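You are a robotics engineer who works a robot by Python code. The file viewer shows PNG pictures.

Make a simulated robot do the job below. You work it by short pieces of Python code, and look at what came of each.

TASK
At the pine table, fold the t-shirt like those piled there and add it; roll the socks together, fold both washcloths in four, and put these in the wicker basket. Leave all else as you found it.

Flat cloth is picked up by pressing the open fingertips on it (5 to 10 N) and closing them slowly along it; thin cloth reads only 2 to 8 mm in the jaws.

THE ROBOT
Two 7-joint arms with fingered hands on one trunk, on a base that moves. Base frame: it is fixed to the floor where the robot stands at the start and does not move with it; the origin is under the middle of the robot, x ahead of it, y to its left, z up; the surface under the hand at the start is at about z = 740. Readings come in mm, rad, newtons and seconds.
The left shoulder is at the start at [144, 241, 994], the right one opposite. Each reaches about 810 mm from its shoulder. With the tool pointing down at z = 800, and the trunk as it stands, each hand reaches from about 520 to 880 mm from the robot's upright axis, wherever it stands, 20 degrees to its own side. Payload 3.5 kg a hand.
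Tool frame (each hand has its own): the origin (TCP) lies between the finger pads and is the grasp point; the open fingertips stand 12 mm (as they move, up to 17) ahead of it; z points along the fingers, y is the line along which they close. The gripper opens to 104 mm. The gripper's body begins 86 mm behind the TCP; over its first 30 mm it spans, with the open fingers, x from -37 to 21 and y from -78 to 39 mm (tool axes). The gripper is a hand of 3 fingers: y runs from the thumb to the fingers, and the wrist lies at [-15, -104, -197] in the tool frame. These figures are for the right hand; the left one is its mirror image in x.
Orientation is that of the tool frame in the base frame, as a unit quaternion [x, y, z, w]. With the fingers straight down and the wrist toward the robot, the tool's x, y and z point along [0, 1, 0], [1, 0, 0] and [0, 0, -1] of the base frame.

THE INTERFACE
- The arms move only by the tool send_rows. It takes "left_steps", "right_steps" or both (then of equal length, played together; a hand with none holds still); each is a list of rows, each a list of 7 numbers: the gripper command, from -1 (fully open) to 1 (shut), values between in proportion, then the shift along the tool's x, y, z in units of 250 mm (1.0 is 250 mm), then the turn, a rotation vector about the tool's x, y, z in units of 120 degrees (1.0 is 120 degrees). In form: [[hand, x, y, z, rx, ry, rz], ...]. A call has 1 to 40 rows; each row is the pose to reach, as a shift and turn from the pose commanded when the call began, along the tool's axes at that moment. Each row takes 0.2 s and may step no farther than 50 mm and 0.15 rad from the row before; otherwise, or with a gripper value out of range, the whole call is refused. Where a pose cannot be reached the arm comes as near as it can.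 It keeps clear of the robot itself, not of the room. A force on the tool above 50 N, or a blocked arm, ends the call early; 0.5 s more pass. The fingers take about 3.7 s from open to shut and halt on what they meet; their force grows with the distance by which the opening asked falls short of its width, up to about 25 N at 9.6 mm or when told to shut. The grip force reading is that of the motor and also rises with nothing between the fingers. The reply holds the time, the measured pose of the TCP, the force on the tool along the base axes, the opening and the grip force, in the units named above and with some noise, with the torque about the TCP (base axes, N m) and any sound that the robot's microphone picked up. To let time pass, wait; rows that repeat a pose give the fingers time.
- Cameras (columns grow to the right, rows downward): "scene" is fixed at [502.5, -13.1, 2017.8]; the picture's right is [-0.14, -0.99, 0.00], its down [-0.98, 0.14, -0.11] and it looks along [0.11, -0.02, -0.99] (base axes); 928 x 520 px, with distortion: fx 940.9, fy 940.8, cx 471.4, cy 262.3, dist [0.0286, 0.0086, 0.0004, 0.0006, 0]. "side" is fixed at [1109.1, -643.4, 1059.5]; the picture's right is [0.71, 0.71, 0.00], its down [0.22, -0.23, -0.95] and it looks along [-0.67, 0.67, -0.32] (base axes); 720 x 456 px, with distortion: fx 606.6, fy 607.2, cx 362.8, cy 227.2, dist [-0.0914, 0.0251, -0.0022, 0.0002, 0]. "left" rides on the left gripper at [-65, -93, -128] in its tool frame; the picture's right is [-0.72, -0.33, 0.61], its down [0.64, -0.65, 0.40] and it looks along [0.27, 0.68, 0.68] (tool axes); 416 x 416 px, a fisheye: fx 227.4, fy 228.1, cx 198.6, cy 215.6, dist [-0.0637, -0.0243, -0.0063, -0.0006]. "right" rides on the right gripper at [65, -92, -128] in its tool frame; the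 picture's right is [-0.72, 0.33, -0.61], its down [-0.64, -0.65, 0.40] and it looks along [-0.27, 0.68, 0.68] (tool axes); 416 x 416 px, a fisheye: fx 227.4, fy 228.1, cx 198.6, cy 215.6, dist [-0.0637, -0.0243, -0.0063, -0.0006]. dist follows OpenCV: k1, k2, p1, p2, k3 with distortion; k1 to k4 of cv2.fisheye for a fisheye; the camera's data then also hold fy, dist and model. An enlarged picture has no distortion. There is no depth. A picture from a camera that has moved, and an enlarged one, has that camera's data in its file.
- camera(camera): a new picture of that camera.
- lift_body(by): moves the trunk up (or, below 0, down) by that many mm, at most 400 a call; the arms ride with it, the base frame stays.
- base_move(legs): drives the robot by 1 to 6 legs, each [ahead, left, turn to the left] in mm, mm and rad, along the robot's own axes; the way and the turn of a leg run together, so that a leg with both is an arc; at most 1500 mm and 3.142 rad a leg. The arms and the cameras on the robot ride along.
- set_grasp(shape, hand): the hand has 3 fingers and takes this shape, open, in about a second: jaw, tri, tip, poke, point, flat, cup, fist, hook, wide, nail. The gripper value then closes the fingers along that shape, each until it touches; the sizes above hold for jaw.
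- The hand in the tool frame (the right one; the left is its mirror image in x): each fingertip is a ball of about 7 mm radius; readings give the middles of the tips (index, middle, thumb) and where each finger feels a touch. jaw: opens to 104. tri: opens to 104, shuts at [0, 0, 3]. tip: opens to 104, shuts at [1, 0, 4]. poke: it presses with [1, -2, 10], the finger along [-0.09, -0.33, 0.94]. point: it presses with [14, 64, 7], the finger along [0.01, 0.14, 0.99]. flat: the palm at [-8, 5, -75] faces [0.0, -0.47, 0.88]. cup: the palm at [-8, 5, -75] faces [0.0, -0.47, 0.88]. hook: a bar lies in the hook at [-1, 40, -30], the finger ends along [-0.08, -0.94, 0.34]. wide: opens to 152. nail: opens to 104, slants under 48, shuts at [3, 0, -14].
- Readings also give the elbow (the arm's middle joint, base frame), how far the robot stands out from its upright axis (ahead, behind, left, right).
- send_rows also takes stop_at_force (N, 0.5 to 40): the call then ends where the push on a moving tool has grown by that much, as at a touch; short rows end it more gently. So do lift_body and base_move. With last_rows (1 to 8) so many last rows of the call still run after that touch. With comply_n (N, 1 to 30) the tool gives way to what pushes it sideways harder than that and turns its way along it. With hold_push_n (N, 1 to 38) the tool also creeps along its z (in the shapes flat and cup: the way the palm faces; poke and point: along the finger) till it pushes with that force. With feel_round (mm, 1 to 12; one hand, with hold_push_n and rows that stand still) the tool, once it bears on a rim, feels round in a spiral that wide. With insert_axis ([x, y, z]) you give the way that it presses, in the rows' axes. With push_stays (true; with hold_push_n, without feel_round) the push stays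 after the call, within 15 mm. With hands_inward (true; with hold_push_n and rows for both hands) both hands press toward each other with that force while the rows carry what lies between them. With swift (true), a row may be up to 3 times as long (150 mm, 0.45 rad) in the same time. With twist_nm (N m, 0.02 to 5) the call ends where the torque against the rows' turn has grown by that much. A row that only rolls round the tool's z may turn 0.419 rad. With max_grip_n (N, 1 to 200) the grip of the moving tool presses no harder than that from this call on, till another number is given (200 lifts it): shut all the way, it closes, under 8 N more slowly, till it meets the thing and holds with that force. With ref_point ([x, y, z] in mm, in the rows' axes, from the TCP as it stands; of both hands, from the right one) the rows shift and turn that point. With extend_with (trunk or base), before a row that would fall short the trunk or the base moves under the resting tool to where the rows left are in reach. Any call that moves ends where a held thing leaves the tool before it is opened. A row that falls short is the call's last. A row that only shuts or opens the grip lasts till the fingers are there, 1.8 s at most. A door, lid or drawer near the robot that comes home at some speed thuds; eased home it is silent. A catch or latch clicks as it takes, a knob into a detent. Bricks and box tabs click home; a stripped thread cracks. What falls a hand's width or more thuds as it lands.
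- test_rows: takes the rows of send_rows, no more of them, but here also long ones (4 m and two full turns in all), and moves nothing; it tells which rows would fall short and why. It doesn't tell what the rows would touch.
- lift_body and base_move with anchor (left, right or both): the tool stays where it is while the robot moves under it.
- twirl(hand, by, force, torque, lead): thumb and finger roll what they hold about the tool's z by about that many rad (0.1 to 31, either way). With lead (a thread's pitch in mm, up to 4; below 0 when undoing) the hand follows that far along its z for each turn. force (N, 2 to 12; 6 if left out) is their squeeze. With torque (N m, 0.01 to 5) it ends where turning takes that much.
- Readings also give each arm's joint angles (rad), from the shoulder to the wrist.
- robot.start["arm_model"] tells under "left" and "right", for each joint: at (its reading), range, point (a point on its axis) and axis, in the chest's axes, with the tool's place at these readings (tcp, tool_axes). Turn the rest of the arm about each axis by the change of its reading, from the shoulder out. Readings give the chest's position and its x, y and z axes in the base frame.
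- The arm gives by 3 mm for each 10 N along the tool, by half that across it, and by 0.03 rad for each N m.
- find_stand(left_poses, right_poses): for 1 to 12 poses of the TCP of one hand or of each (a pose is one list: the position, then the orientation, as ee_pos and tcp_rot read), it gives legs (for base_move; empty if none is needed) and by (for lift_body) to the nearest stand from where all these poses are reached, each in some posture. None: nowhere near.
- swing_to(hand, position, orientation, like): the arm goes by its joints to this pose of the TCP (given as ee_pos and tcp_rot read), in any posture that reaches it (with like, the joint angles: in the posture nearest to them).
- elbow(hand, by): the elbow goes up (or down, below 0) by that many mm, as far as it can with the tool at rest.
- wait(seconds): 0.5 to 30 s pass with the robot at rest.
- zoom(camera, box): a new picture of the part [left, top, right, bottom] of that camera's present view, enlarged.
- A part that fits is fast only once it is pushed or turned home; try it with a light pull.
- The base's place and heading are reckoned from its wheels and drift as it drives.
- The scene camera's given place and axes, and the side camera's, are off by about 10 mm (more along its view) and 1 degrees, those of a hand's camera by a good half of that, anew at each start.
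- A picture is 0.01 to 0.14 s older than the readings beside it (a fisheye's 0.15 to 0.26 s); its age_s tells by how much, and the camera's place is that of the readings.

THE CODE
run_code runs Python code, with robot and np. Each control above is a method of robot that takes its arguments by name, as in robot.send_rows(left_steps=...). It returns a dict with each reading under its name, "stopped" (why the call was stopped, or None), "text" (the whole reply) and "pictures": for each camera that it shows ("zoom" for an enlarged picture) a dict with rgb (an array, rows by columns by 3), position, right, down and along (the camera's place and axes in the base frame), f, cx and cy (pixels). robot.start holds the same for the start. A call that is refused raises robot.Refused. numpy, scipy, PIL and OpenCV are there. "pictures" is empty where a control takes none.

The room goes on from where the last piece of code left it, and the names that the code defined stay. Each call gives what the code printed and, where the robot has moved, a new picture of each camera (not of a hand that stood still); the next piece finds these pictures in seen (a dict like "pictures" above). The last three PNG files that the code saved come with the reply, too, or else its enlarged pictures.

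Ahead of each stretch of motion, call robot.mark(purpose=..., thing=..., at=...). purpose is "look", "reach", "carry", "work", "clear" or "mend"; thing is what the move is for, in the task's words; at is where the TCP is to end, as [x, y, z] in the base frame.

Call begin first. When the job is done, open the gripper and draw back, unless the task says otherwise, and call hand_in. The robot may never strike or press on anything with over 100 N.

Request:
begin()

```text
The code runs in /workdir/runs/start0.
time: 0.0
left_ee_pos: [583.2, 81.7, 902.0]
left_tcp_rot: [0.707, 0.707, -0.001, -0.001]
left_wrist_force: [0.0, 0.0, 0.0]
left_moment: [0.0, 0.0, 0.0]
left_grip_width: 103.7
left_gripper_force: 0.1
left_shape: jaw
left_fingertips: [[-6.5, 57.4, 3.7], [11.4, 59.0, 4.5], [-0.2, -58.9, 1.7]]
left_joint angles: [1.998, 0.496, -1.299, 1.922, 1.094, -1.714, 1.321]
left_elbow: [421.0, 359.0, 1022.0]
right_ee_pos: [479.7, -317.1, 899.2]
right_tcp_rot: [0.708, 0.706, 0.001, 0.0]
right_wrist_force: [0.0, 0.0, 0.0]
right_moment: [0.0, 0.0, 0.0]
right_grip_width: 103.5
right_gripper_force: 0.1
right_shape: jaw
right_fingertips: [[5.8, 58.1, 3.7], [-10.7, 58.2, 4.0], [0.7, -58.4, 1.7]]
right_joint angles: [0.356, 1.895, 0.284, 2.381, 1.471, -1.119, 0.983]
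right_elbow: [171.0, -524.0, 1097.0]
trunk travel left (down, up): [-95.0, 659.0]
robot x, y, heading: [0.1, -0.4, 0.001]
stands out: [660.0, 240.0, 420.0, 600.0]
chest position: [124.7, 0.0, 1000.6]
chest axes: [[0.938, 0.0, -0.3465], [0.0, 1.0, 0.0], [0.3465, 0.0, 0.938]]
at 0 s; pictures: scene, right, left, side
```

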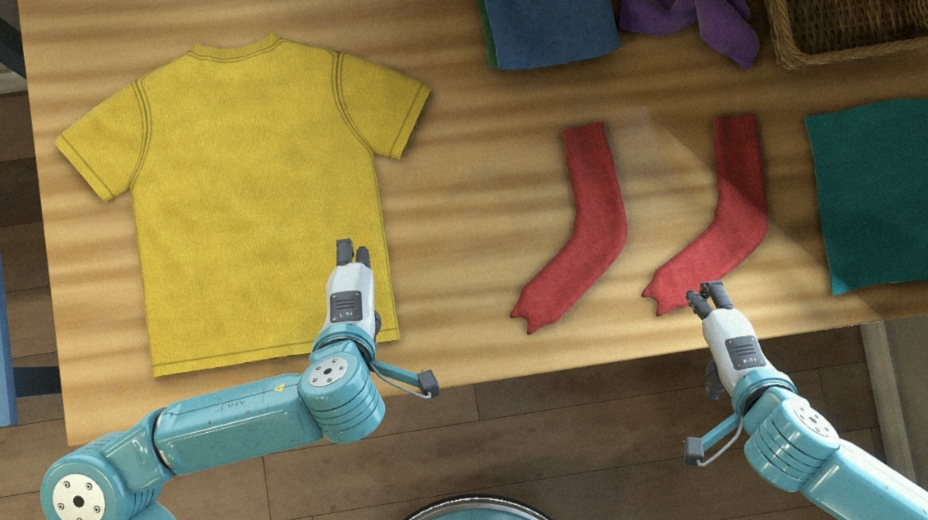

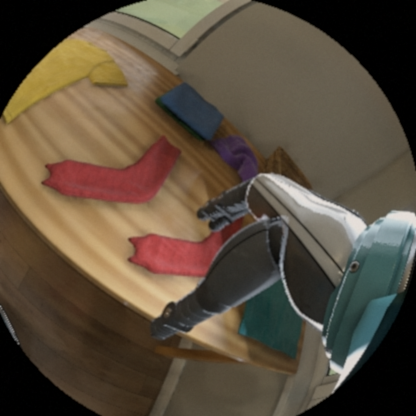

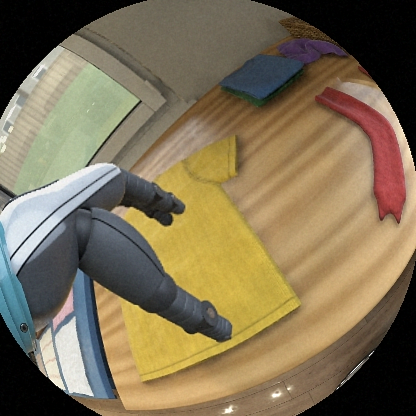

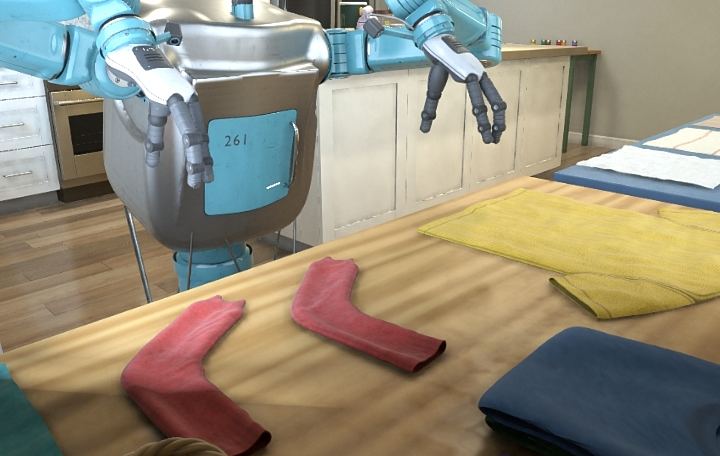

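```python
import numpy as np, cv2, json
from PIL import Image
print(robot.start.keys())
print(robot.start['pictures'].keys())
for k,v in robot.start['pictures'].items():
    print(k,{a:(b if a!='rgb' else b.shape) for a,b in v.items()})
print(json.dumps(robot.start['arm_model']))
r=robot.zoom(camera='scene',box=[440,0,928,270])
r=robot.zoom(camera='right',box=[130,60,340,270])
r=robot.zoom(camera='left',box=[200,0,400,200])
```

```text
dict_keys(['stopped', 'text', 'time', 'left_ee_pos', 'left_tcp_rot', 'left_wrist_force', 'left_moment', 'left_grip_width', 'left_gripper_force', 'left_shape', 'left_fingertips', 'left_joint angles', 'left_elbow', 'right_ee_pos', 'right_tcp_rot', 'right_wrist_force', 'right_moment', 'right_grip_width', 'right_gripper_force', 'right_shape', 'right_fingertips', 'right_joint angles', 'right_elbow', 'trunk travel left (down, up)', 'robot x, y, heading', 'stands out', 'chest position', 'chest axes', 'pictures', 'arm_model'])
dict_keys(['scene', 'right', 'left', 'side'])
scene {'position': array([ 502.5,  -13.1, 2017.8]), 'right': array([-0.142 , -0.9899,  0.    ]), 'down': array([-0.9842,  0.1411, -0.1068]), 'along': array([ 0.1058, -0.0152, -0.9943]), 'f': 940.9, 'cx': 471.4, 'cy': 262.3, 'fy': 940.8, 'dist': array([0.0286, 0.0086, 0.0004, 0.0006, 0.    ]), 'model': 'radial', 'age_s': 0.14, 'rgb': (520, 928, 3)}
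right {'position': array([ 386.7, -253. , 1027.2]), 'right': array([ 0.3254, -0.7201,  0.6127]), 'down': array([-0.6522, -0.6402, -0.406 ]), 'along': array([ 0.6847, -0.2675, -0.678 ]), 'f': 227.4, 'cx': 198.6, 'cy': 215.6, 'fy': 228.1, 'dist': array([-0.0637, -0.0243, -0.0063, -0.0006]), 'model': 'fisheye', 'age_s': 0.199, 'rgb': (416, 416, 3)}
left {'position': array([ 489.9,   18.2, 1030.5]), 'right': array([-0.3263, -0.7195, -0.6131]), 'down': array([-0.6535,  0.6403, -0.4036]), 'along': array([ 0.683 ,  0.2689, -0.6791]), 'f': 227.4, 'cx': 198.6, 'cy': 215.6, 'fy': 228.1, 'dist': array([-0.0637, -0.0243, -0.0063, -0.0006]), 'model': 'fisheye', 'age_s': 0.238, 'rgb': (416, 416, 3)}
side {'position': array([1109.1, -643.4, 1059.5]), 'right': array([0.7084, 0.7058, 0.    ]), 'down': array([ 0.2248, -0.2256, -0.9479]), 'along': array([-0.669 ,  0.6715, -0.3185]), 'f': 606.6, 'cx': 362.8, 'cy': 227.2, 'fy': 607.2, 'dist': array([-0.0914,  0.0251, -0.0022,  0.0002,  0.    ]), 'model': 'radial', 'age_s': 0.115, 'rgb': (456, 720, 3)}
{"left": {"at": [1.99858, 0.49515, -1.2987, 1.92091, 1.09502, -1.71409, 1.32156], "range": [[-1.15192, 2.96706], [-0.40143, 2.56563], [-2.56563, 2.56563], [0.03491, 2.51327], [-2.86234, 2.86234], [-2.00713, 2.00713], [-3.00197, 3.00197]], "point": [[20.0, 173.5, 0.0], [20.0, 240.5, 0.0], [92.4, 283.5, 33.0], [270.2, 359.5, 122.6], [295.9, 278.5, 161.9], [298.1, 96.9, 215.5], [344.3, 96.9, 185.7]], "axis": [[0.0, -1.0, 0.0], [-0.4149, 0.0, 0.9099], [-0.8006, -0.4751, -0.3651], [0.5158, -0.2365, -0.8234], [-0.0118, 0.9591, -0.2829], [-0.5252, -0.2467, -0.8145], [-0.8405, 0.0005, 0.5418]], "slides": [false, false, false, false, false, false, false], "tcp": [464.2, 81.7, 66.4], "tool_axes": [[0.0005, 1.0, -0.0002], [0.9385, -0.0004, 0.3452], [0.3452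, -0.0004, -0.9385]]}, "right": {"at": [0.35535, 1.89525, 0.28449, 2.38133, 1.47201, -1.11945, 0.98349], "range": [[-1.15192, 2.96706], [-0.40143, 2.56563], [-2.56563, 2.56563], [0.03491, 2.51327], [-2.86234, 2.86234], [-2.00713, 2.00713], [-3.00197, 3.00197]], "point": [[20.0, -173.5, 0.0], [20.0, -240.5, 0.0], [10.0, -326.3, 27.0], [9.7, -523.8, 106.9], [81.1, -474.0, 141.5], [201.6, -332.4, 176.6], [247.9, -332.3, 146.9]], "axis": [[0.0, -1.0, 0.0], [-0.9375, 0.0, -0.348], [-0.1109, -0.9478, 0.2988], [-0.5796, 0.3059, 0.7553], [0.6367, 0.7485, 0.1855], [0.4489, -0.5554, 0.7], [0.8419, 0.0003, -0.5397]], "slides": [false, false, false, false, false, false, false], "tcp": [368.1, -317.1, 28.0], "tool_axes": [[0.0005, 1.0, 0.0014], [0.9377, -0.001, 0.3476], [0.3476, 0.0011, -0.9377]]}}
at 0 s; pictures: 002_zoom.png, 003_zoom.png, 004_zoom.png
```

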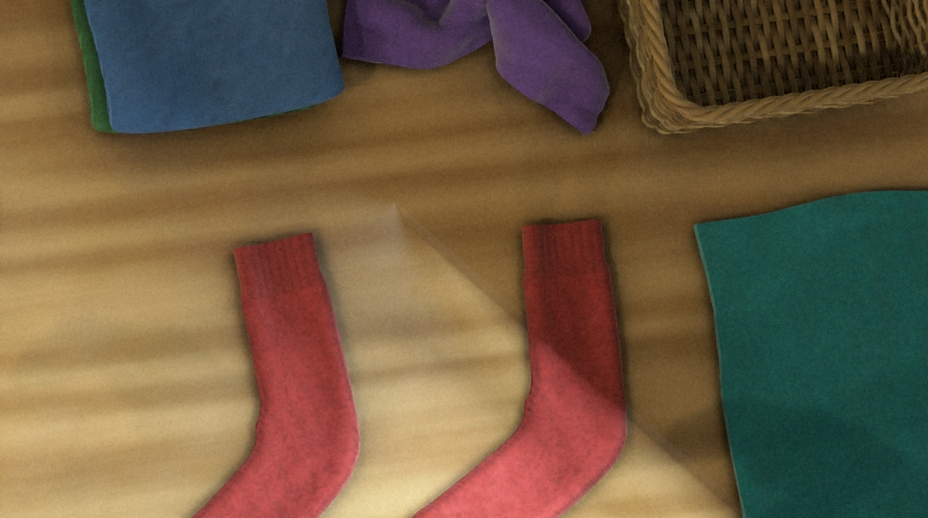

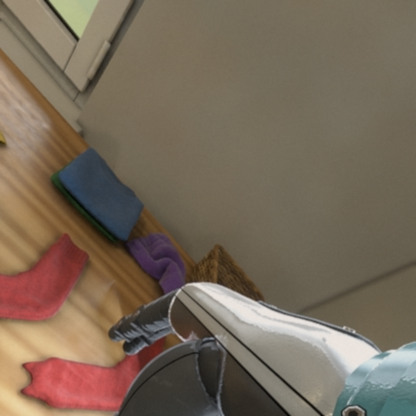

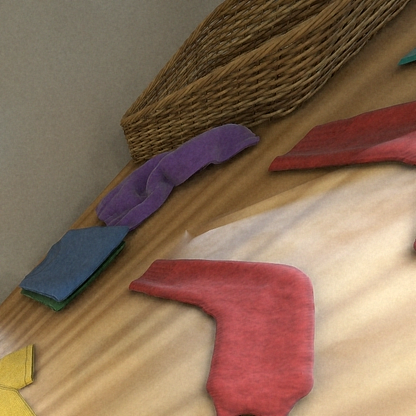

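```python
from scipy.spatial.transform import Rotation as R
TZ=740.
def ray(p,uv):
    uv=np.array(uv,float).reshape(-1,1,2)
    K=np.array([[p['f'],0,p['cx']],[0,p.get('fy',p['f']),p['cy']],[0,0,1]])
    if p.get('model')=='fisheye':
        x=(uv[:,0,0]-K[0,2])/K[0,0]; y=(uv[:,0,1]-K[1,2])/K[1,1]
        rd=np.hypot(x,y); th=rd.copy(); k=p['dist']
        for _ in range(30):
            f=th*(1+k[0]*th**2+k[1]*th**4+k[2]*th**6+k[3]*th**8)-rd
            df=1+3*k[0]*th**2+5*k[1]*th**4+7*k[2]*th**6+9*k[3]*th**8
            th=th-f/df
        s=np.sin(th)/np.maximum(rd,1e-9)
        d=np.stack([x*s,y*s,np.cos(th)],1)
    else:
        dist=p.get('dist')
        n=cv2.undistortPoints(uv,K,np.array(dist) if dist is not None else None).reshape(-1,2)
        d=np.c_[n,np.ones(len(n))]
    M=np.stack([p['right'],p['down'],p['along']],1)
    d=d@M.T
    return d/np.linalg.norm(d,axis=1,keepdims=True)
def unp(p,uv,z=None):
    z=TZ if z is None else z
    d=ray(p,uv); o=np.array(p['position'])
    return o+d*((z-o[2])/d[:,2])[:,None]
def proj(p,P):
    P=np.array(P,float).reshape(-1,3)
    M=np.stack([p['right'],p['down'],p['along']],1)
    c=(P-p['position'])@M
    fx,fy=p['f'],p.get('fy',p['f'])
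    if p.get('model')=='fisheye':
        r=np.hypot(c[:,0],c[:,1]); th=np.arctan2(r,c[:,2]); k=p['dist']
        rd=th*(1+k[0]*th**2+k[1]*th**4+k[2]*th**6+k[3]*th**8)
        rd=np.where(th>1.45,10,rd)
        s=rd/np.maximum(r,1e-9)
        return np.c_[c[:,0]*s*fx+p['cx'],c[:,1]*s*fy+p['cy']]
    zz=np.where(c[:,2]>1,c[:,2],1e-3)
    x=c[:,0]/zz;y=c[:,1]/zz
    d=p.get('dist')
    if d is not None:
        r2=x*x+y*y; rad=1+d[0]*r2+d[1]*r2**2+d[4]*r2**3
        x,y=x*rad+2*d[2]*x*y+d[3]*(r2+2*x*x), y*rad+d[2]*(r2+2*y*y)+2*d[3]*x*y
    return np.c_[x*fx+p['cx'],y*fy+p['cy']]
def tri(obs):
    A=np.zeros((3,3));b=np.zeros(3)
    for p,uv in obs:
        d=ray(p,uv)[0];Q=np.eye(3)-np.outer(d,d);A+=Q;b+=Q@p['position']
    X=np.linalg.solve(A,b)
    return X,[round(float(np.linalg.norm(np.cross(X-p['position'],ray(p,uv)[0]))),1) for p,uv in obs]
def ortho(p,x0,x1,y0,y1,s=1.,z=None,grid=50,name=None):
    # top view: up = +x, left = +y
    z=TZ if z is None else z
    xs=np.arange(x1,x0,-1/s); ys=np.arange(y1,y0,-1/s)
    X,Y=np.meshgrid(xs,ys,indexing='ij')
    uv=proj(p,np.c_[X.ravel(),Y.ravel(),np.full(X.size,z)]).astype(np.float32)
    im=cv2.remap(np.ascontiguousarray(p['rgb']),uv[:,0].reshape(X.shape),uv[:,1].reshape(X.shape),cv2.INTER_CUBIC)
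    if grid:
        ov=im.copy()
        for x in np.arange(np.ceil(x0/grid)*grid,x1,grid):
            r=int((x1-x)*s); cv2.line(ov,(0,r),(im.shape[1],r),(255,255,255),1)
        for y in np.arange(np.ceil(y0/grid)*grid,y1,grid):
            c=int((y1-y)*s); cv2.line(ov,(c,0),(c,im.shape[0]),(255,255,255),1)
        im=cv2.addWeighted(im,.75,ov,.25,0)
        for x in np.arange(np.ceil(x0/grid)*grid,x1,grid):
            cv2.putText(im,str(int(x)),(2,int((x1-x)*s)-2),0,.38,(255,255,255),1)
        for y in np.arange(np.ceil(y0/grid)*grid,y1,grid):
            cv2.putText(im,str(int(y)),(int((y1-y)*s)+2,11),0,.38,(255,255,255),1)
    if name: Image.fromarray(im).save(name)
    return im
S0=robot.start['pictures']
np.set_printoptions(precision=1,suppress=True,linewidth=150)
ortho(S0['scene'],300,1150,-750,700,0.9,name='a.png')
ortho(S0['right'],300,1400,-1100,400,0.8,name='b.png',grid=100)
ortho(S0['left'],300,1400,-800,900,0.7,name='c.png',grid=100)
```

```text
at 0 s; pictures: a.png, b.png, c.png
```

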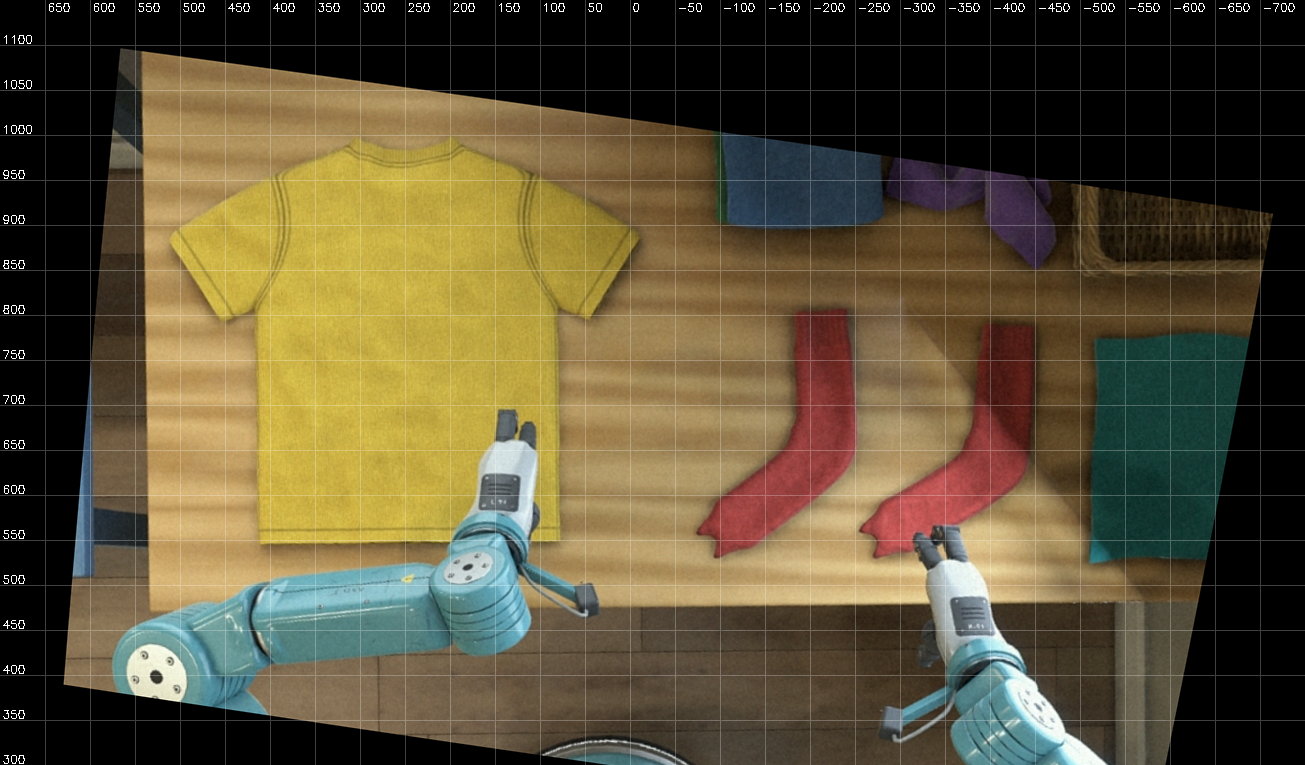

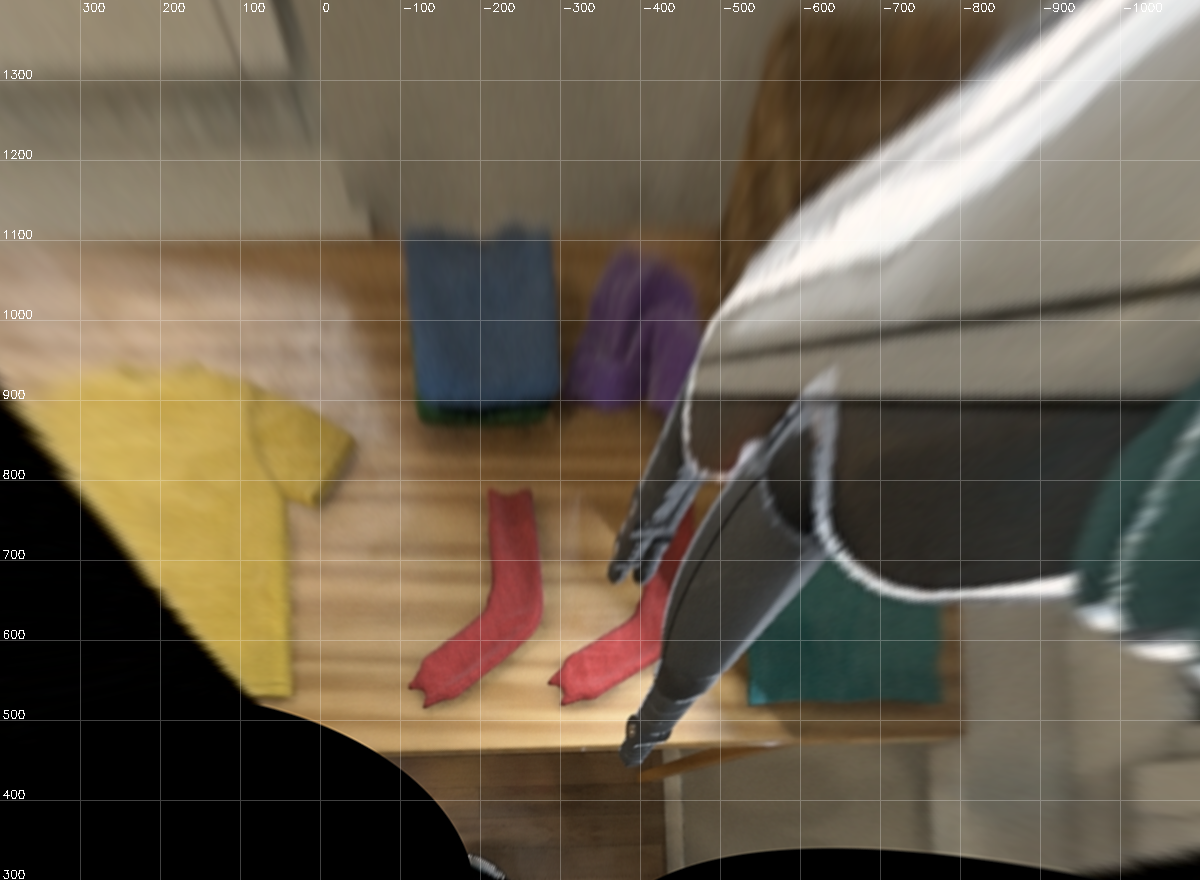

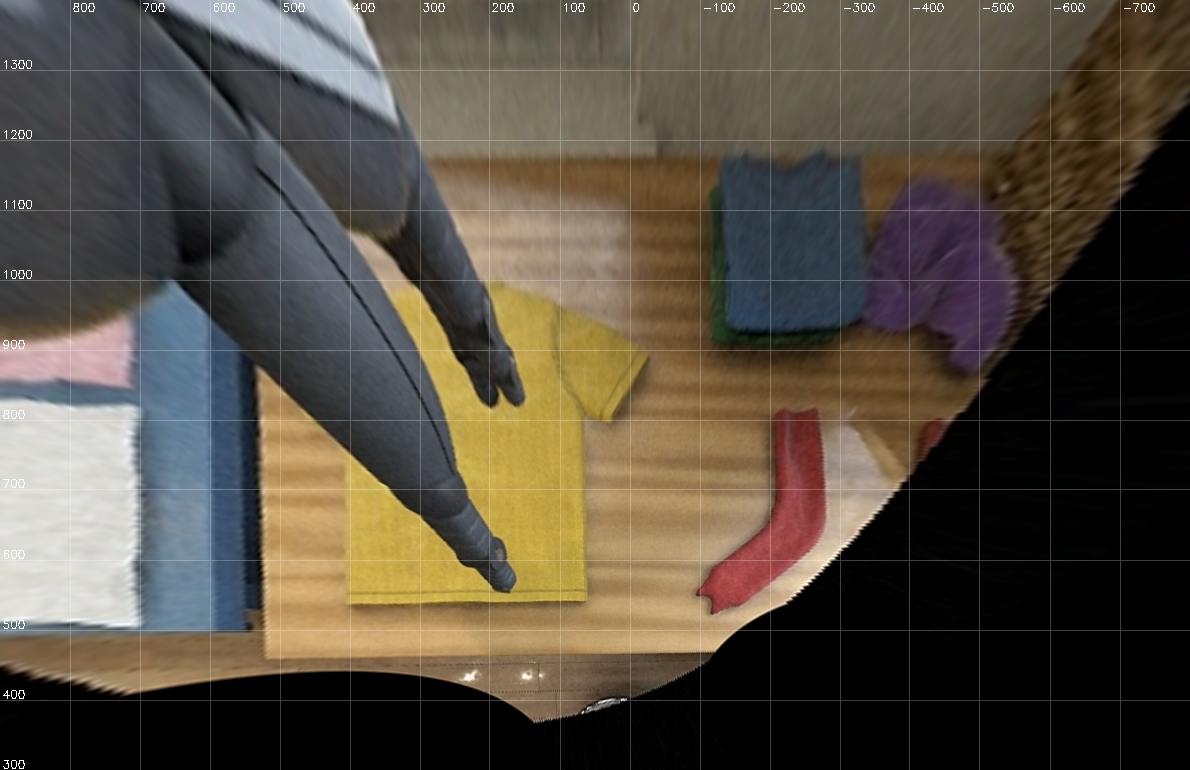

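```python
z1=robot.zoom(camera='side',box=[460,300,720,456])['pictures']['zoom']
z2=robot.zoom(camera='left',box=[215,35,315,135])['pictures']['zoom']
z3=robot.zoom(camera='right',box=[210,250,340,380])['pictures']['zoom']
print({a:b for a,b in z1.items() if a!='rgb'})
```

```text
{'position': array([1109.1, -643.4, 1059.5]), 'right': array([0.7, 0.7, 0. ]), 'down': array([ 0.2, -0.2, -0.9]), 'along': array([-0.7,  0.7, -0.3]), 'f': 1584.2, 'cx': -254.9, 'cy': -177.3, 'age_s': 0.115}
at 0 s; pictures: 005_zoom.png, 006_zoom.png, 007_zoom.png
```

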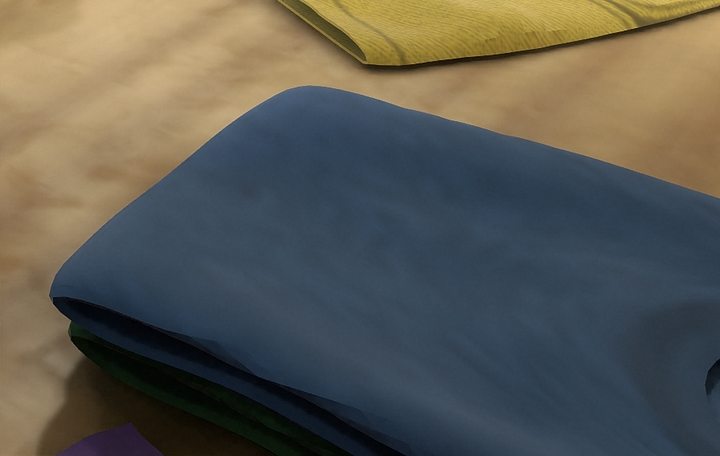

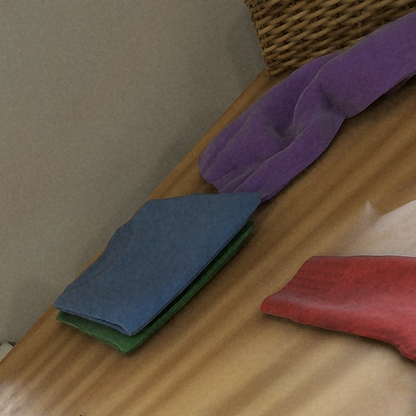

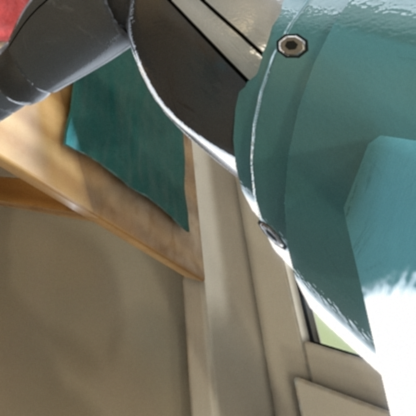

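```python
np.set_printoptions(precision=3,suppress=True,linewidth=150)
z1=robot.zoom(camera='scene',box=[150,10,350,122])['pictures']['zoom']
z2=robot.zoom(camera='side',box=[390,60,550,161])['pictures']['zoom']
z3=robot.zoom(camera='side',box=[100,100,260,201])['pictures']['zoom']
def tips(r,h):
    Rm=R.from_quat(r[h+'_tcp_rot']); return Rm.apply(r[h+'_fingertips'])+np.array(r[h+'_ee_pos'])
for h,z in (('left',z2),('right',z3)):
    T=tips(robot.start,h); print(h,T); print(proj(z,T)); print(proj(S0['scene'],T))
print(unp(S0['scene'],[[865,330],[880,480],[890,330],[910,480]],0))
```

```text
left [[640.589  75.2   898.138]
 [642.187  93.1   897.333]
 [524.295  81.5   900.467]]
[[434.936 386.159]
 [470.753 381.771]
 [160.838 331.806]]
[[382.011 259.072]
 [367.079 259.943]
 [389.504 356.47 ]]
right [[ 537.821 -311.459  895.59 ]
 [ 537.875 -327.959  895.267]
 [ 421.305 -316.232  897.419]]
[[483.241 374.5  ]
 [424.023 387.756]
 [242.003 296.935]]
[[715.022 298.39 ]
 [728.652 296.415]
 [736.47  395.678]]
[[ 455.024 -852.24     0.   ]
 [ 143.627 -823.442   -0.   ]
 [ 447.689 -904.244   -0.   ]
 [ 135.292 -884.655    0.   ]]
at 0 s; pictures: 008_zoom.png, 009_zoom.png, 010_zoom.png
```

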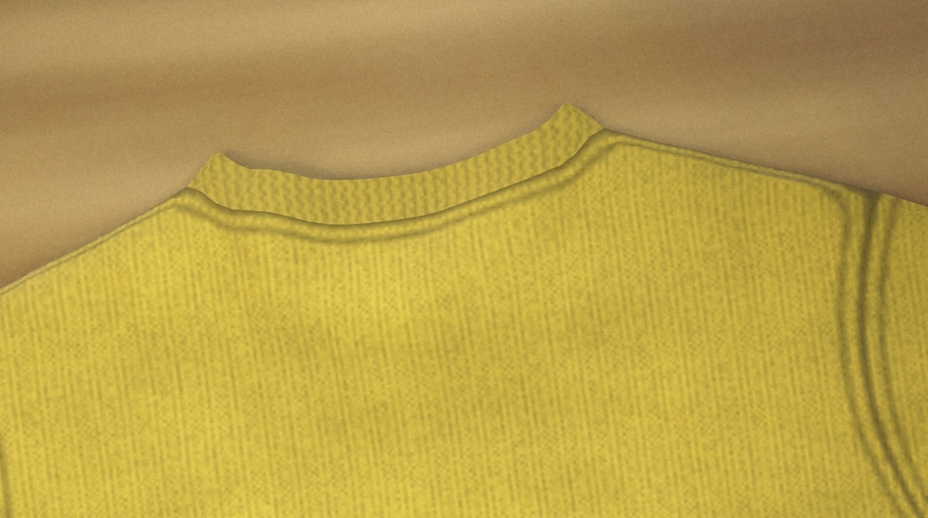

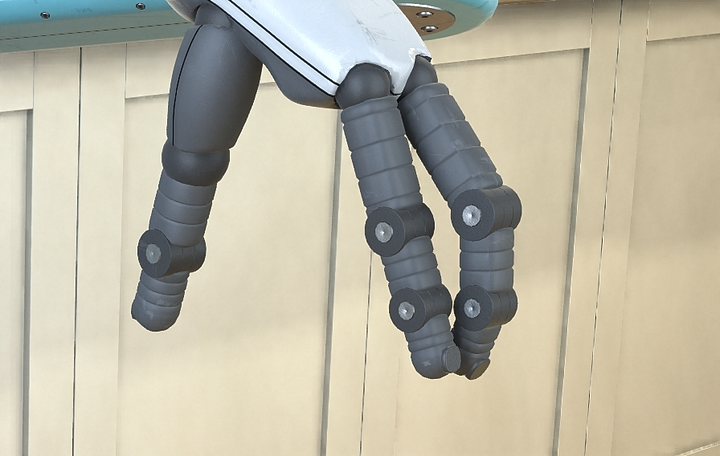

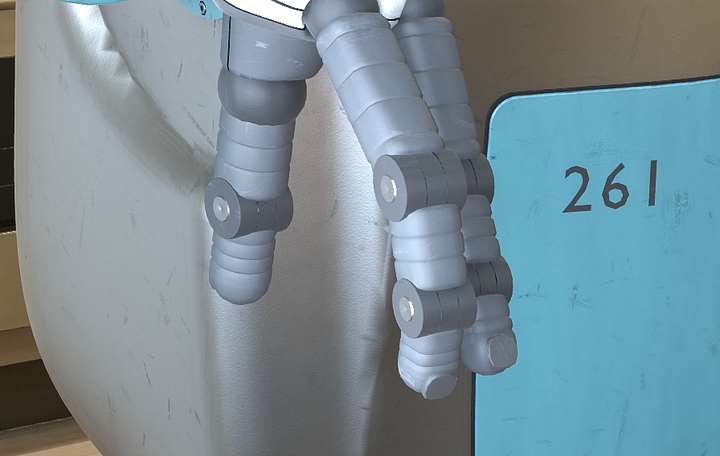

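```python
ZS_L,ZS_R=z2,z3
def up(p,box,s,name=None,step=10):
    im=Image.fromarray(p['rgb']).crop(box).resize((int((box[2]-box[0])*s),int((box[3]-box[1])*s)),Image.BICUBIC)
    im=np.array(im)
    if name: Image.fromarray(im).save(name)
    return im
za=robot.zoom(camera='scene',box=[290,220,450,310])['pictures']['zoom']
zb=robot.zoom(camera='scene',box=[620,250,780,340])['pictures']['zoom']
zc=robot.zoom(camera='side',box=[180,170,540,398])['pictures']['zoom']
```

```text
at 0 s; pictures: 011_zoom.png, 012_zoom.png, 013_zoom.png
```

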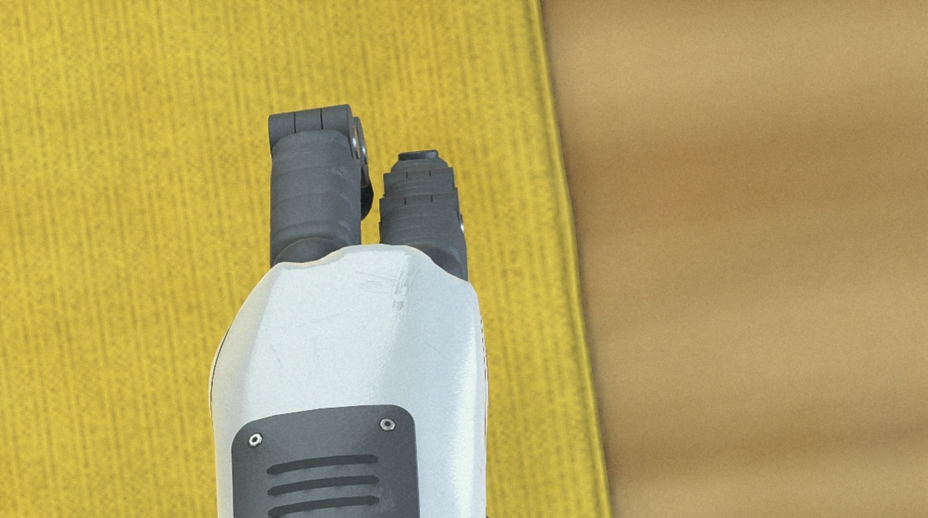

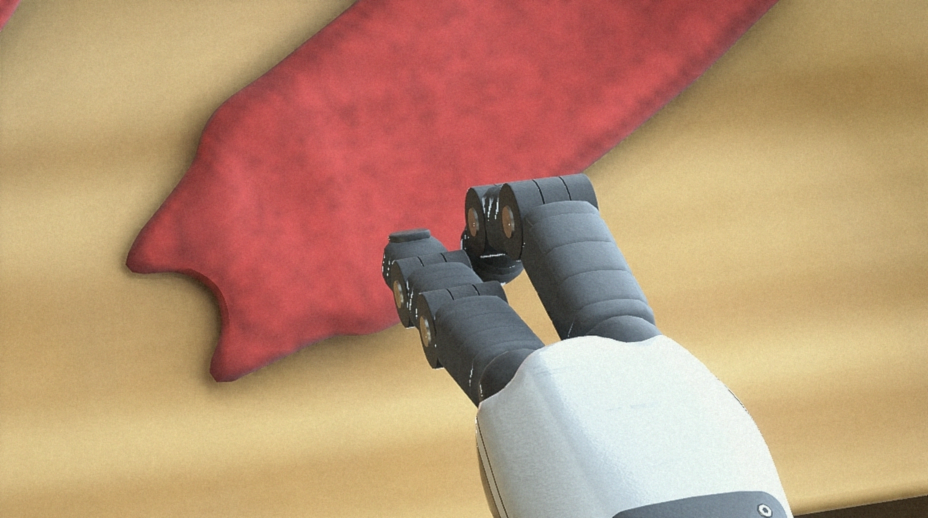

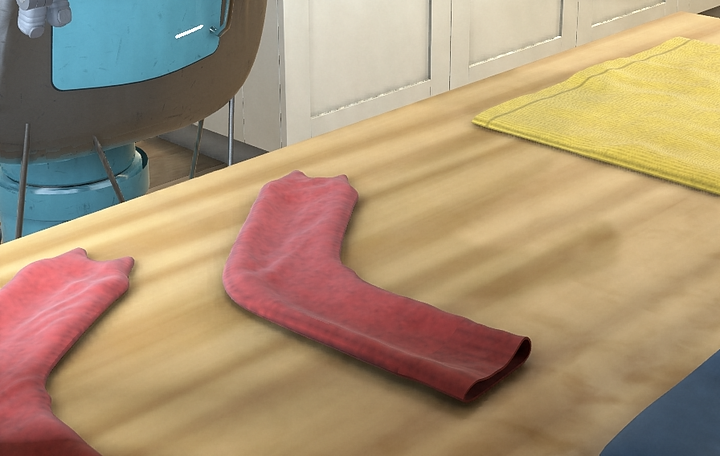

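```python
up(S0['left'],(0,0,416,416),3,'a.png');up(S0['right'],(0,0,416,416),3,'b.png');up(S0['scene'],(0,0,928,520),2,'c.png');
```

```text
at 0 s; pictures: a.png, b.png, c.png
```

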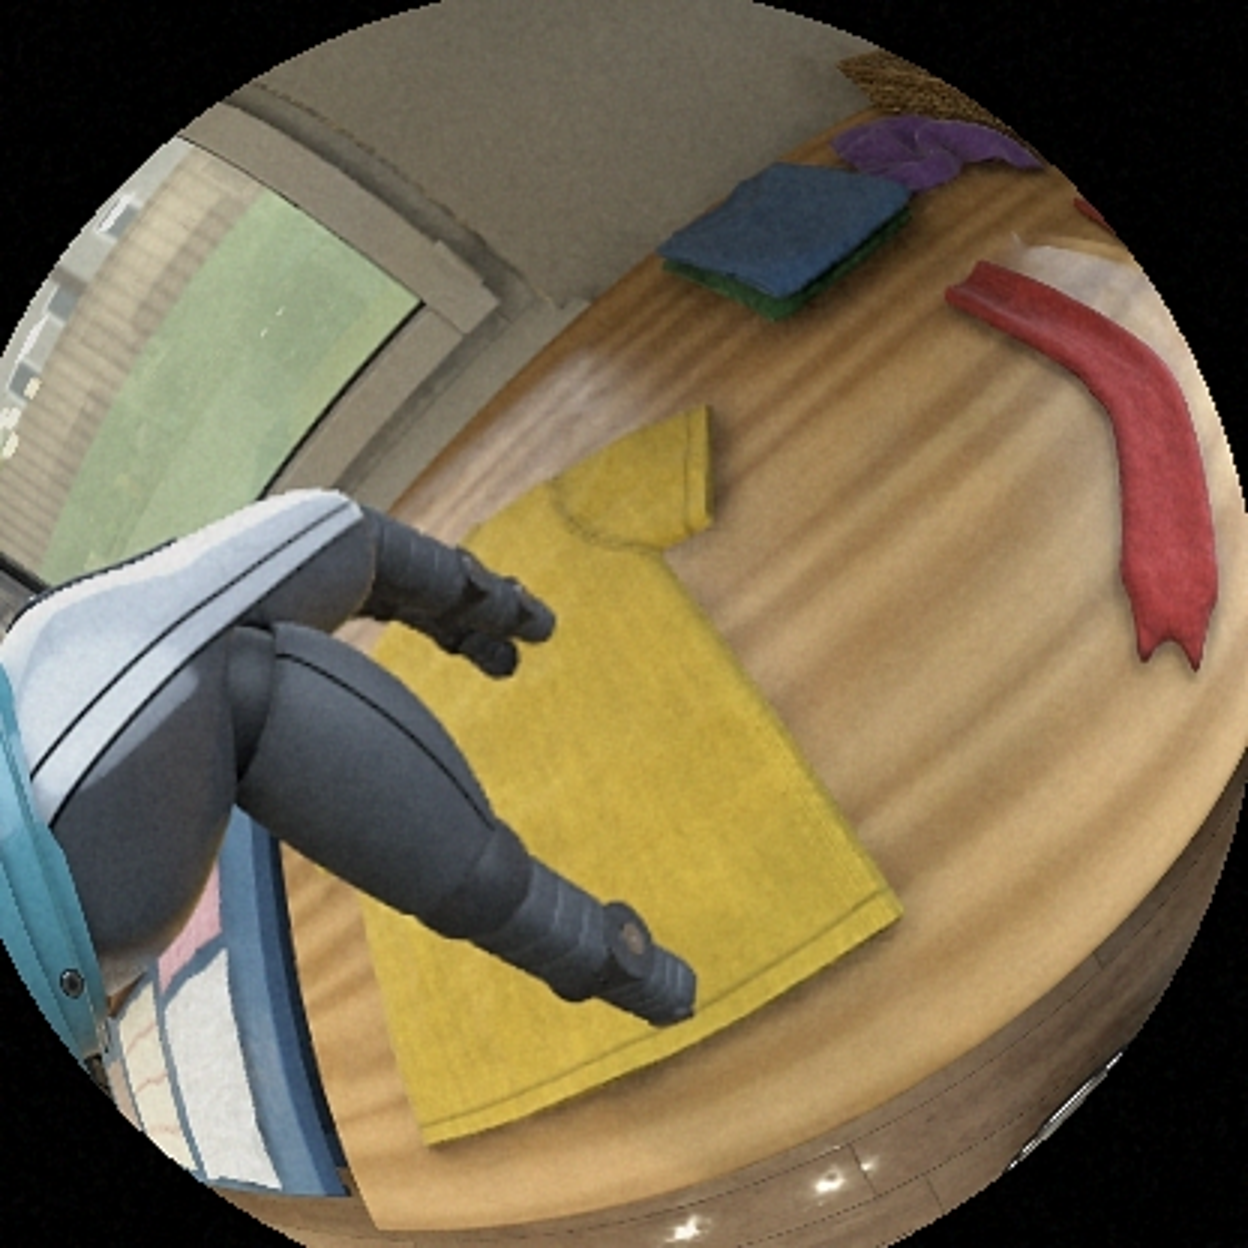

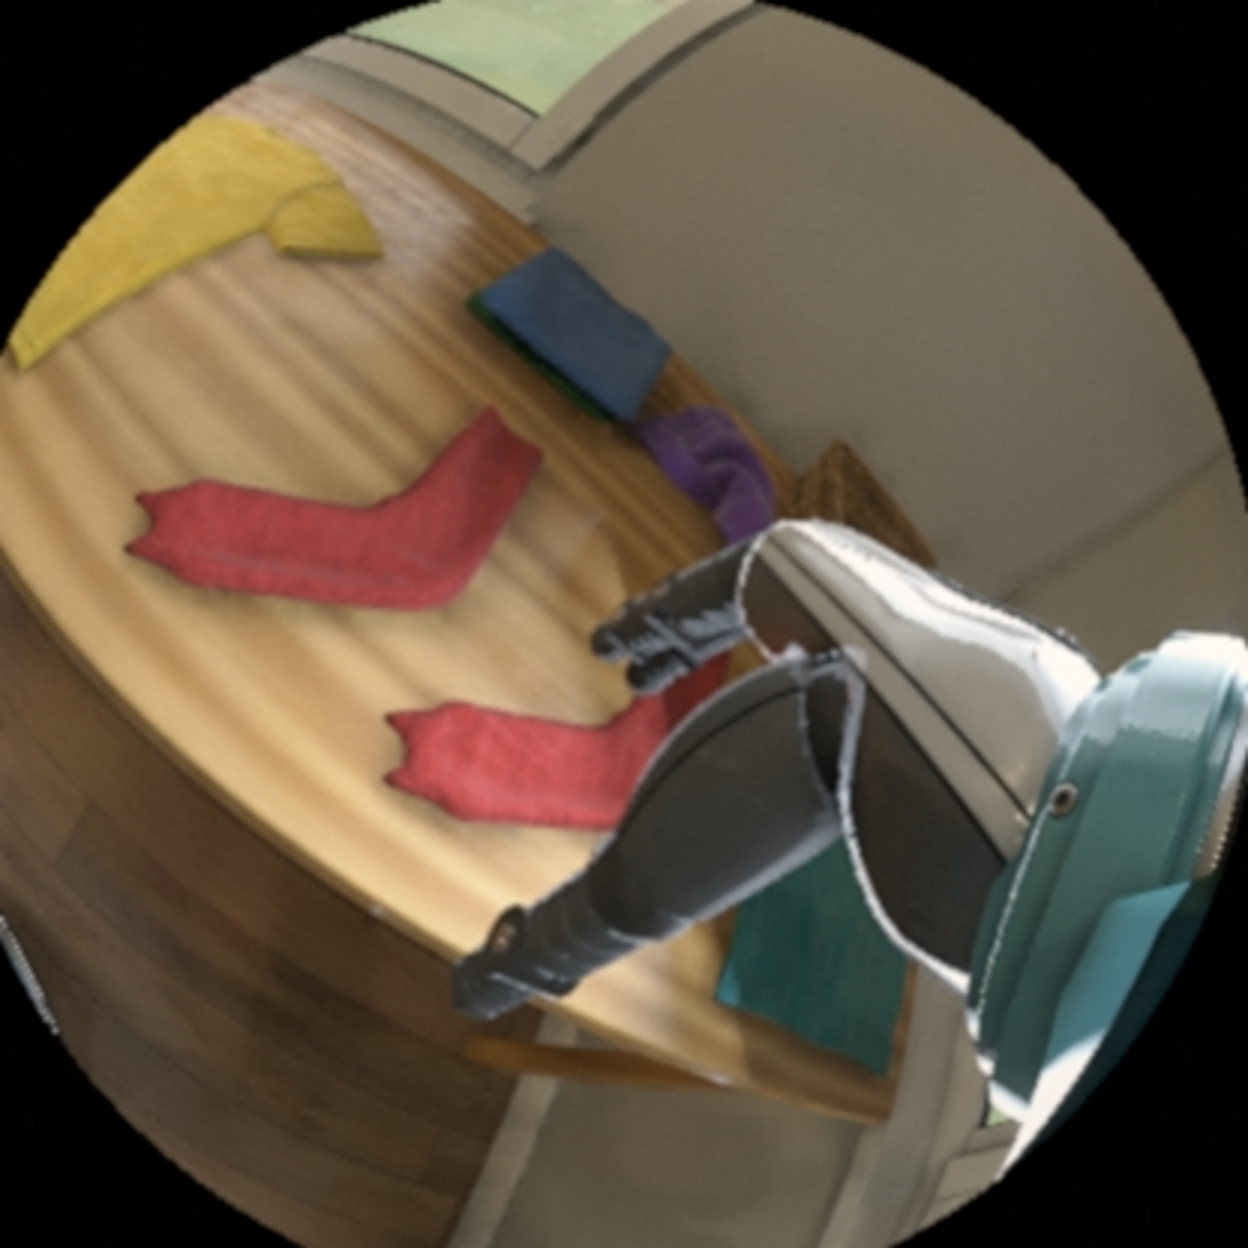

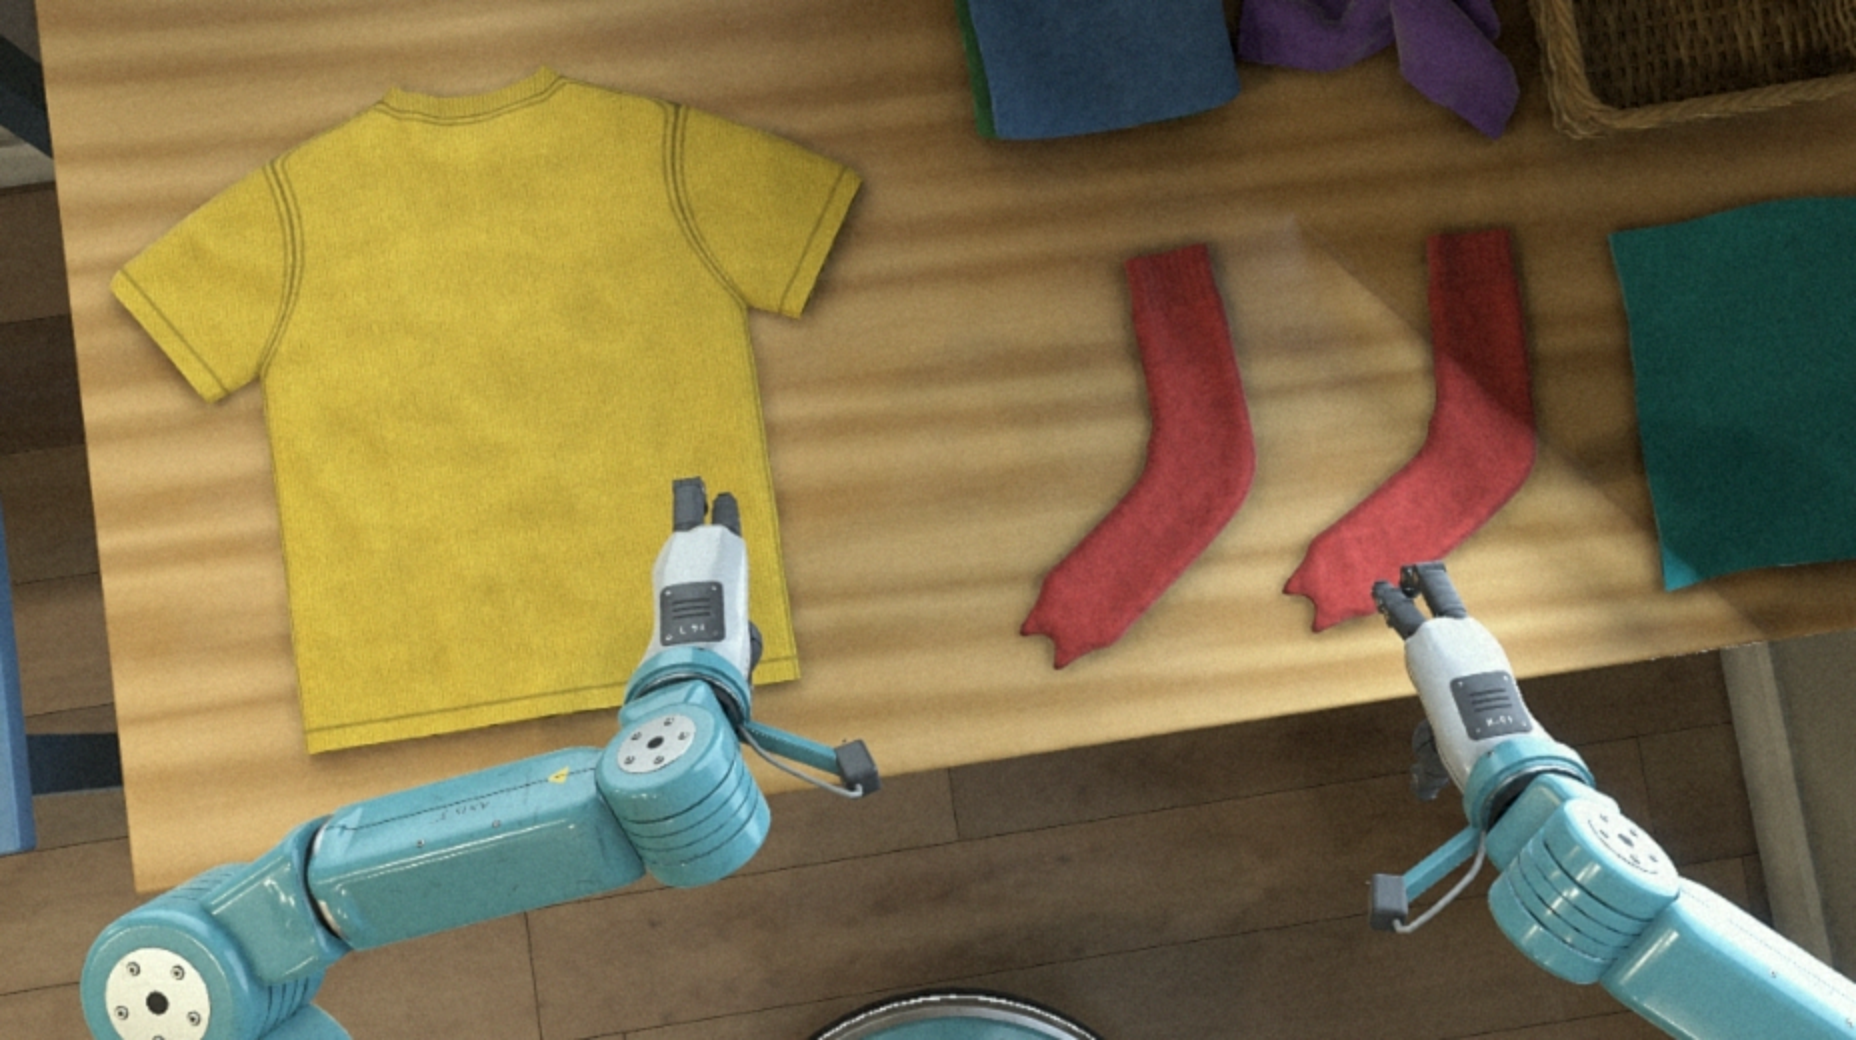

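```python
from scipy.optimize import least_squares
def sc(u,v): return ('scene',S0['scene'],((u+.5)/2-.5,(v+.5)/2-.5))
def lf(u,v): return ('left',S0['left'],((u+.5)/3-.5,(v+.5)/3-.5))
def rt(u,v): return ('right',S0['right'],((u+.5)/3-.5,(v+.5)/3-.5))
def sd(u,v): return ('side',zc,(u,v))
def s1(u,v): return ('side',S0['side'],(u,v))
PTS={'hemR':[sc(799,679),lf(902,914),rt(22,371),sd(473,122)],
'hemL':[sc(309,754),lf(424,1145),sd(678,37)],
'slRf':[sc(862,180),lf(709,405),rt(382,254),s1(598,318)],
'slRn':[sc(799,317),lf(710,526),rt(279,254),s1(549,279)],
's1a':[sc(1020,632),lf(1143,661),rt(136,497),sd(345,177)],
's1b':[sc(1058,668),lf(1197,670),rt(126,548),sd(298,172)],
's2a':[sc(1283,592),rt(387,716),sd(133,260)],
's2b':[sc(1316,631),rt(387,779),sd(81,250)],
'c1l':[sc(1125,261),lf(946,294),rt(492,407),sd(529,342)],
'c1r':[sc(1206,244),lf(981,262),rt(542,455),sd(468,396)],
'gnl':[sc(1667,590),rt(718,998)],
'tab':[sc(136,892),lf(380,1229),sd(682,12)]}
TL=tips(robot.start,'left');TR=tips(robot.start,'right')
KN=[(TL[0],('side',ZS_L,(433,359))),(TL[1],('side',ZS_L,(472,360))),(TL[2],('side',ZS_L,(153,311))),
(TR[0],('side',ZS_R,(487,349))),(TR[1],('side',ZS_R,(427,372))),(TR[2],('side',ZS_R,(240,277))),
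(TL[0],('scene',za,(418,181))),(TR[0],('scene',zb,(412,259))),(TR[1],('scene',zb,(492,256))),
(TL[0],lf(535,622)),(TL[1],lf(497,657)),(TL[2],lf(668,995)),(TR[0],rt(610,640)),(TR[1],rt(648,673)),(TR[2],rt(482,987))]
CAMS=['scene','side','left','right']
def corr(p,c):
    # c: 6 numbers, rotation and shift in the camera's own axes
    q=dict(p); M=np.stack([p['right'],p['down'],p['along']],1)
    M2=M@R.from_rotvec(c[:3]).as_matrix()
    q['right'],q['down'],q['along']=M2.T; q['position']=np.array(p['position'])+M@c[3:]
    return q
names=list(PTS)
X0=np.array([tri([(p,uv) for _,p,uv in PTS[n]])[0] for n in names])
def res(x,show=False):
    C={c:x[6*i:6*i+6] for i,c in enumerate(CAMS)}; X=x[24:].reshape(-1,3); out=[]
    def e(P,o):
        q=corr(o[1],C[o[0]]); d=ray(q,o[2])[0]; v=P-q['position']
        return np.cross(v,d), np.linalg.norm(v)
    for n,P in zip(names,X):
        for o in PTS[n]:
            r,D=e(P,o); sg=1.0 if o[0] in('scene','side') else 0.7+D/300
            out+=list(r/sg)
            if show: print(n,o[0],round(np.linalg.norm(r),1),end='; ')
    for P,o in KN:
        r,D=e(P,o); out+=list(r/1.2)
        if show: print('tip',o[0],round(np.linalg.norm(r),1),end='; ')
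    for c in CAMS:
        k=1 if c in('scene','side') else .6
        out+=list(C[c][:3]/(0.012*k))+list(C[c][3:]/(np.array([7,7,12])*k))
    zt=X[names.index('tab'),2]
    for n,P in zip(names,X):
        if n!='tab': out.append((P[2]-zt-4)/2.5)
    return np.array(out)
sol=least_squares(res,np.r_[np.zeros(24),X0.ravel()],x_scale=np.r_[np.tile([.01]*3+[5]*3,4),np.ones(X0.size)*5],loss='soft_l1')
res(sol.x,True);print()
CC={c:sol.x[6*i:6*i+6] for i,c in enumerate(CAMS)}
for c in CAMS: print(c,np.degrees(CC[c][:3]),CC[c][3:])
for n,P in zip(names,sol.x[24:].reshape(-1,3)): print(n,P)
```

```text
hemR scene 0.7; hemR left 1.0; hemR right 0.9; hemR side 0.3; hemL scene 0.9; hemL left 2.6; hemL side 2.8; slRf scene 0.2; slRf left 0.2; slRf right 4.0; slRf side 0.5; slRn scene 0.3; slRn left 1.2; slRn right 3.7; slRn side 0.5; s1a scene 0.5; s1a left 1.1; s1a right 0.9; s1a side 0.0; s1b scene 0.9; s1b left 1.4; s1b right 0.3; s1b side 0.7; s2a scene 0.3; s2a right 0.2; s2a side 0.3; s2b scene 0.1; s2b right 0.7; s2b side 0.2; c1l scene 0.8; c1l left 1.1; c1l right 2.5; c1l side 0.5; c1r scene 1.4; c1r left 2.8; c1r right 2.2; c1r side 0.4; gnl scene 0.2; gnl right 1.2; tab scene 1.0; tab left 2.3; tab side 1.4; tip side 1.0; tip side 1.5; tip side 1.9; tip side 0.8; tip side 1.9; tip side 1.0; tip scene 0.8; tip scene 1.6; tip scene 1.3; tip left 1.0; tip left 0.8; tip left 2.0; tip right 1.0; tip right 0.2; tip right 1.7; 
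scene [-0.248  0.99  -0.776] [ 4.975  2.043 -4.407]
side [-0.027 -0.058  0.298] [ 0.674  6.539 -2.269]
left [-0.431  0.388 -0.132] [ 7.969 -3.1   -0.644]
right [-0.02   0.017  0.57 ] [  5.341  -5.709 -10.839]
hemR [536.219  52.276 743.377]
hemL [528.171 379.849 748.315]
slRf [873.556 -33.649 742.612]
slRn [782.066  21.345 744.697]
s1a [ 547.207 -100.735  742.634]
s1b [ 520.244 -121.948  744.827]
s2a [ 551.621 -282.807  742.313]
s2b [ 522.353 -300.216  744.852]
c1l [ 791.507 -207.289  750.193]
c1r [ 797.562 -263.14   746.075]
gnl [ 519.495 -541.787  744.676]
tab [454.814 503.841 740.132]
at 0 s; pictures: none, as the robot has not moved
```

```python
def fix(p,cam):
    return corr(p,CC[cam])
def pic(cam):
    return fix(robot.camera(camera=cam)['pictures'][cam],cam)
def zm(cam,box):
    p=robot.zoom(camera=cam,box=[int(b) for b in box])['pictures']['zoom']
    if cam in('scene','side'): return fix(p,cam)
    b=robot.camera(camera=cam)['pictures'][cam]; b2=fix(b,cam)
    M=np.stack([b['right'],b['down'],b['along']],1);M2=np.stack([b2['right'],b2['down'],b2['along']],1)
    Q=M2@np.linalg.inv(M); q=dict(p)
    for k in('right','down','along'): q[k]=Q@p[k]
    q['position']=b2['position']; return q
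F0={c:fix(S0[c],c) for c in CAMS}
ortho(F0['scene'],400,1100,-750,560,1.2,z=744,name='a.png')
zp=zm('left',[215,45,310,112]); Image.fromarray(zp['rgb']).resize((1000,1000*zp['rgb'].shape[0]//zp['rgb'].shape[1]),Image.BICUBIC).save('b.png')
zq=zm('right',[148,75,232,148]); Image.fromarray(zq['rgb']).resize((1000,1000*zq['rgb'].shape[0]//zq['rgb'].shape[1]),Image.BICUBIC).save('c.png')
print(zp['rgb'].shape,zq['rgb'].shape)
```

```text
(416, 416, 3) (416, 416, 3)
at 0 s; pictures: a.png, b.png, c.png
```

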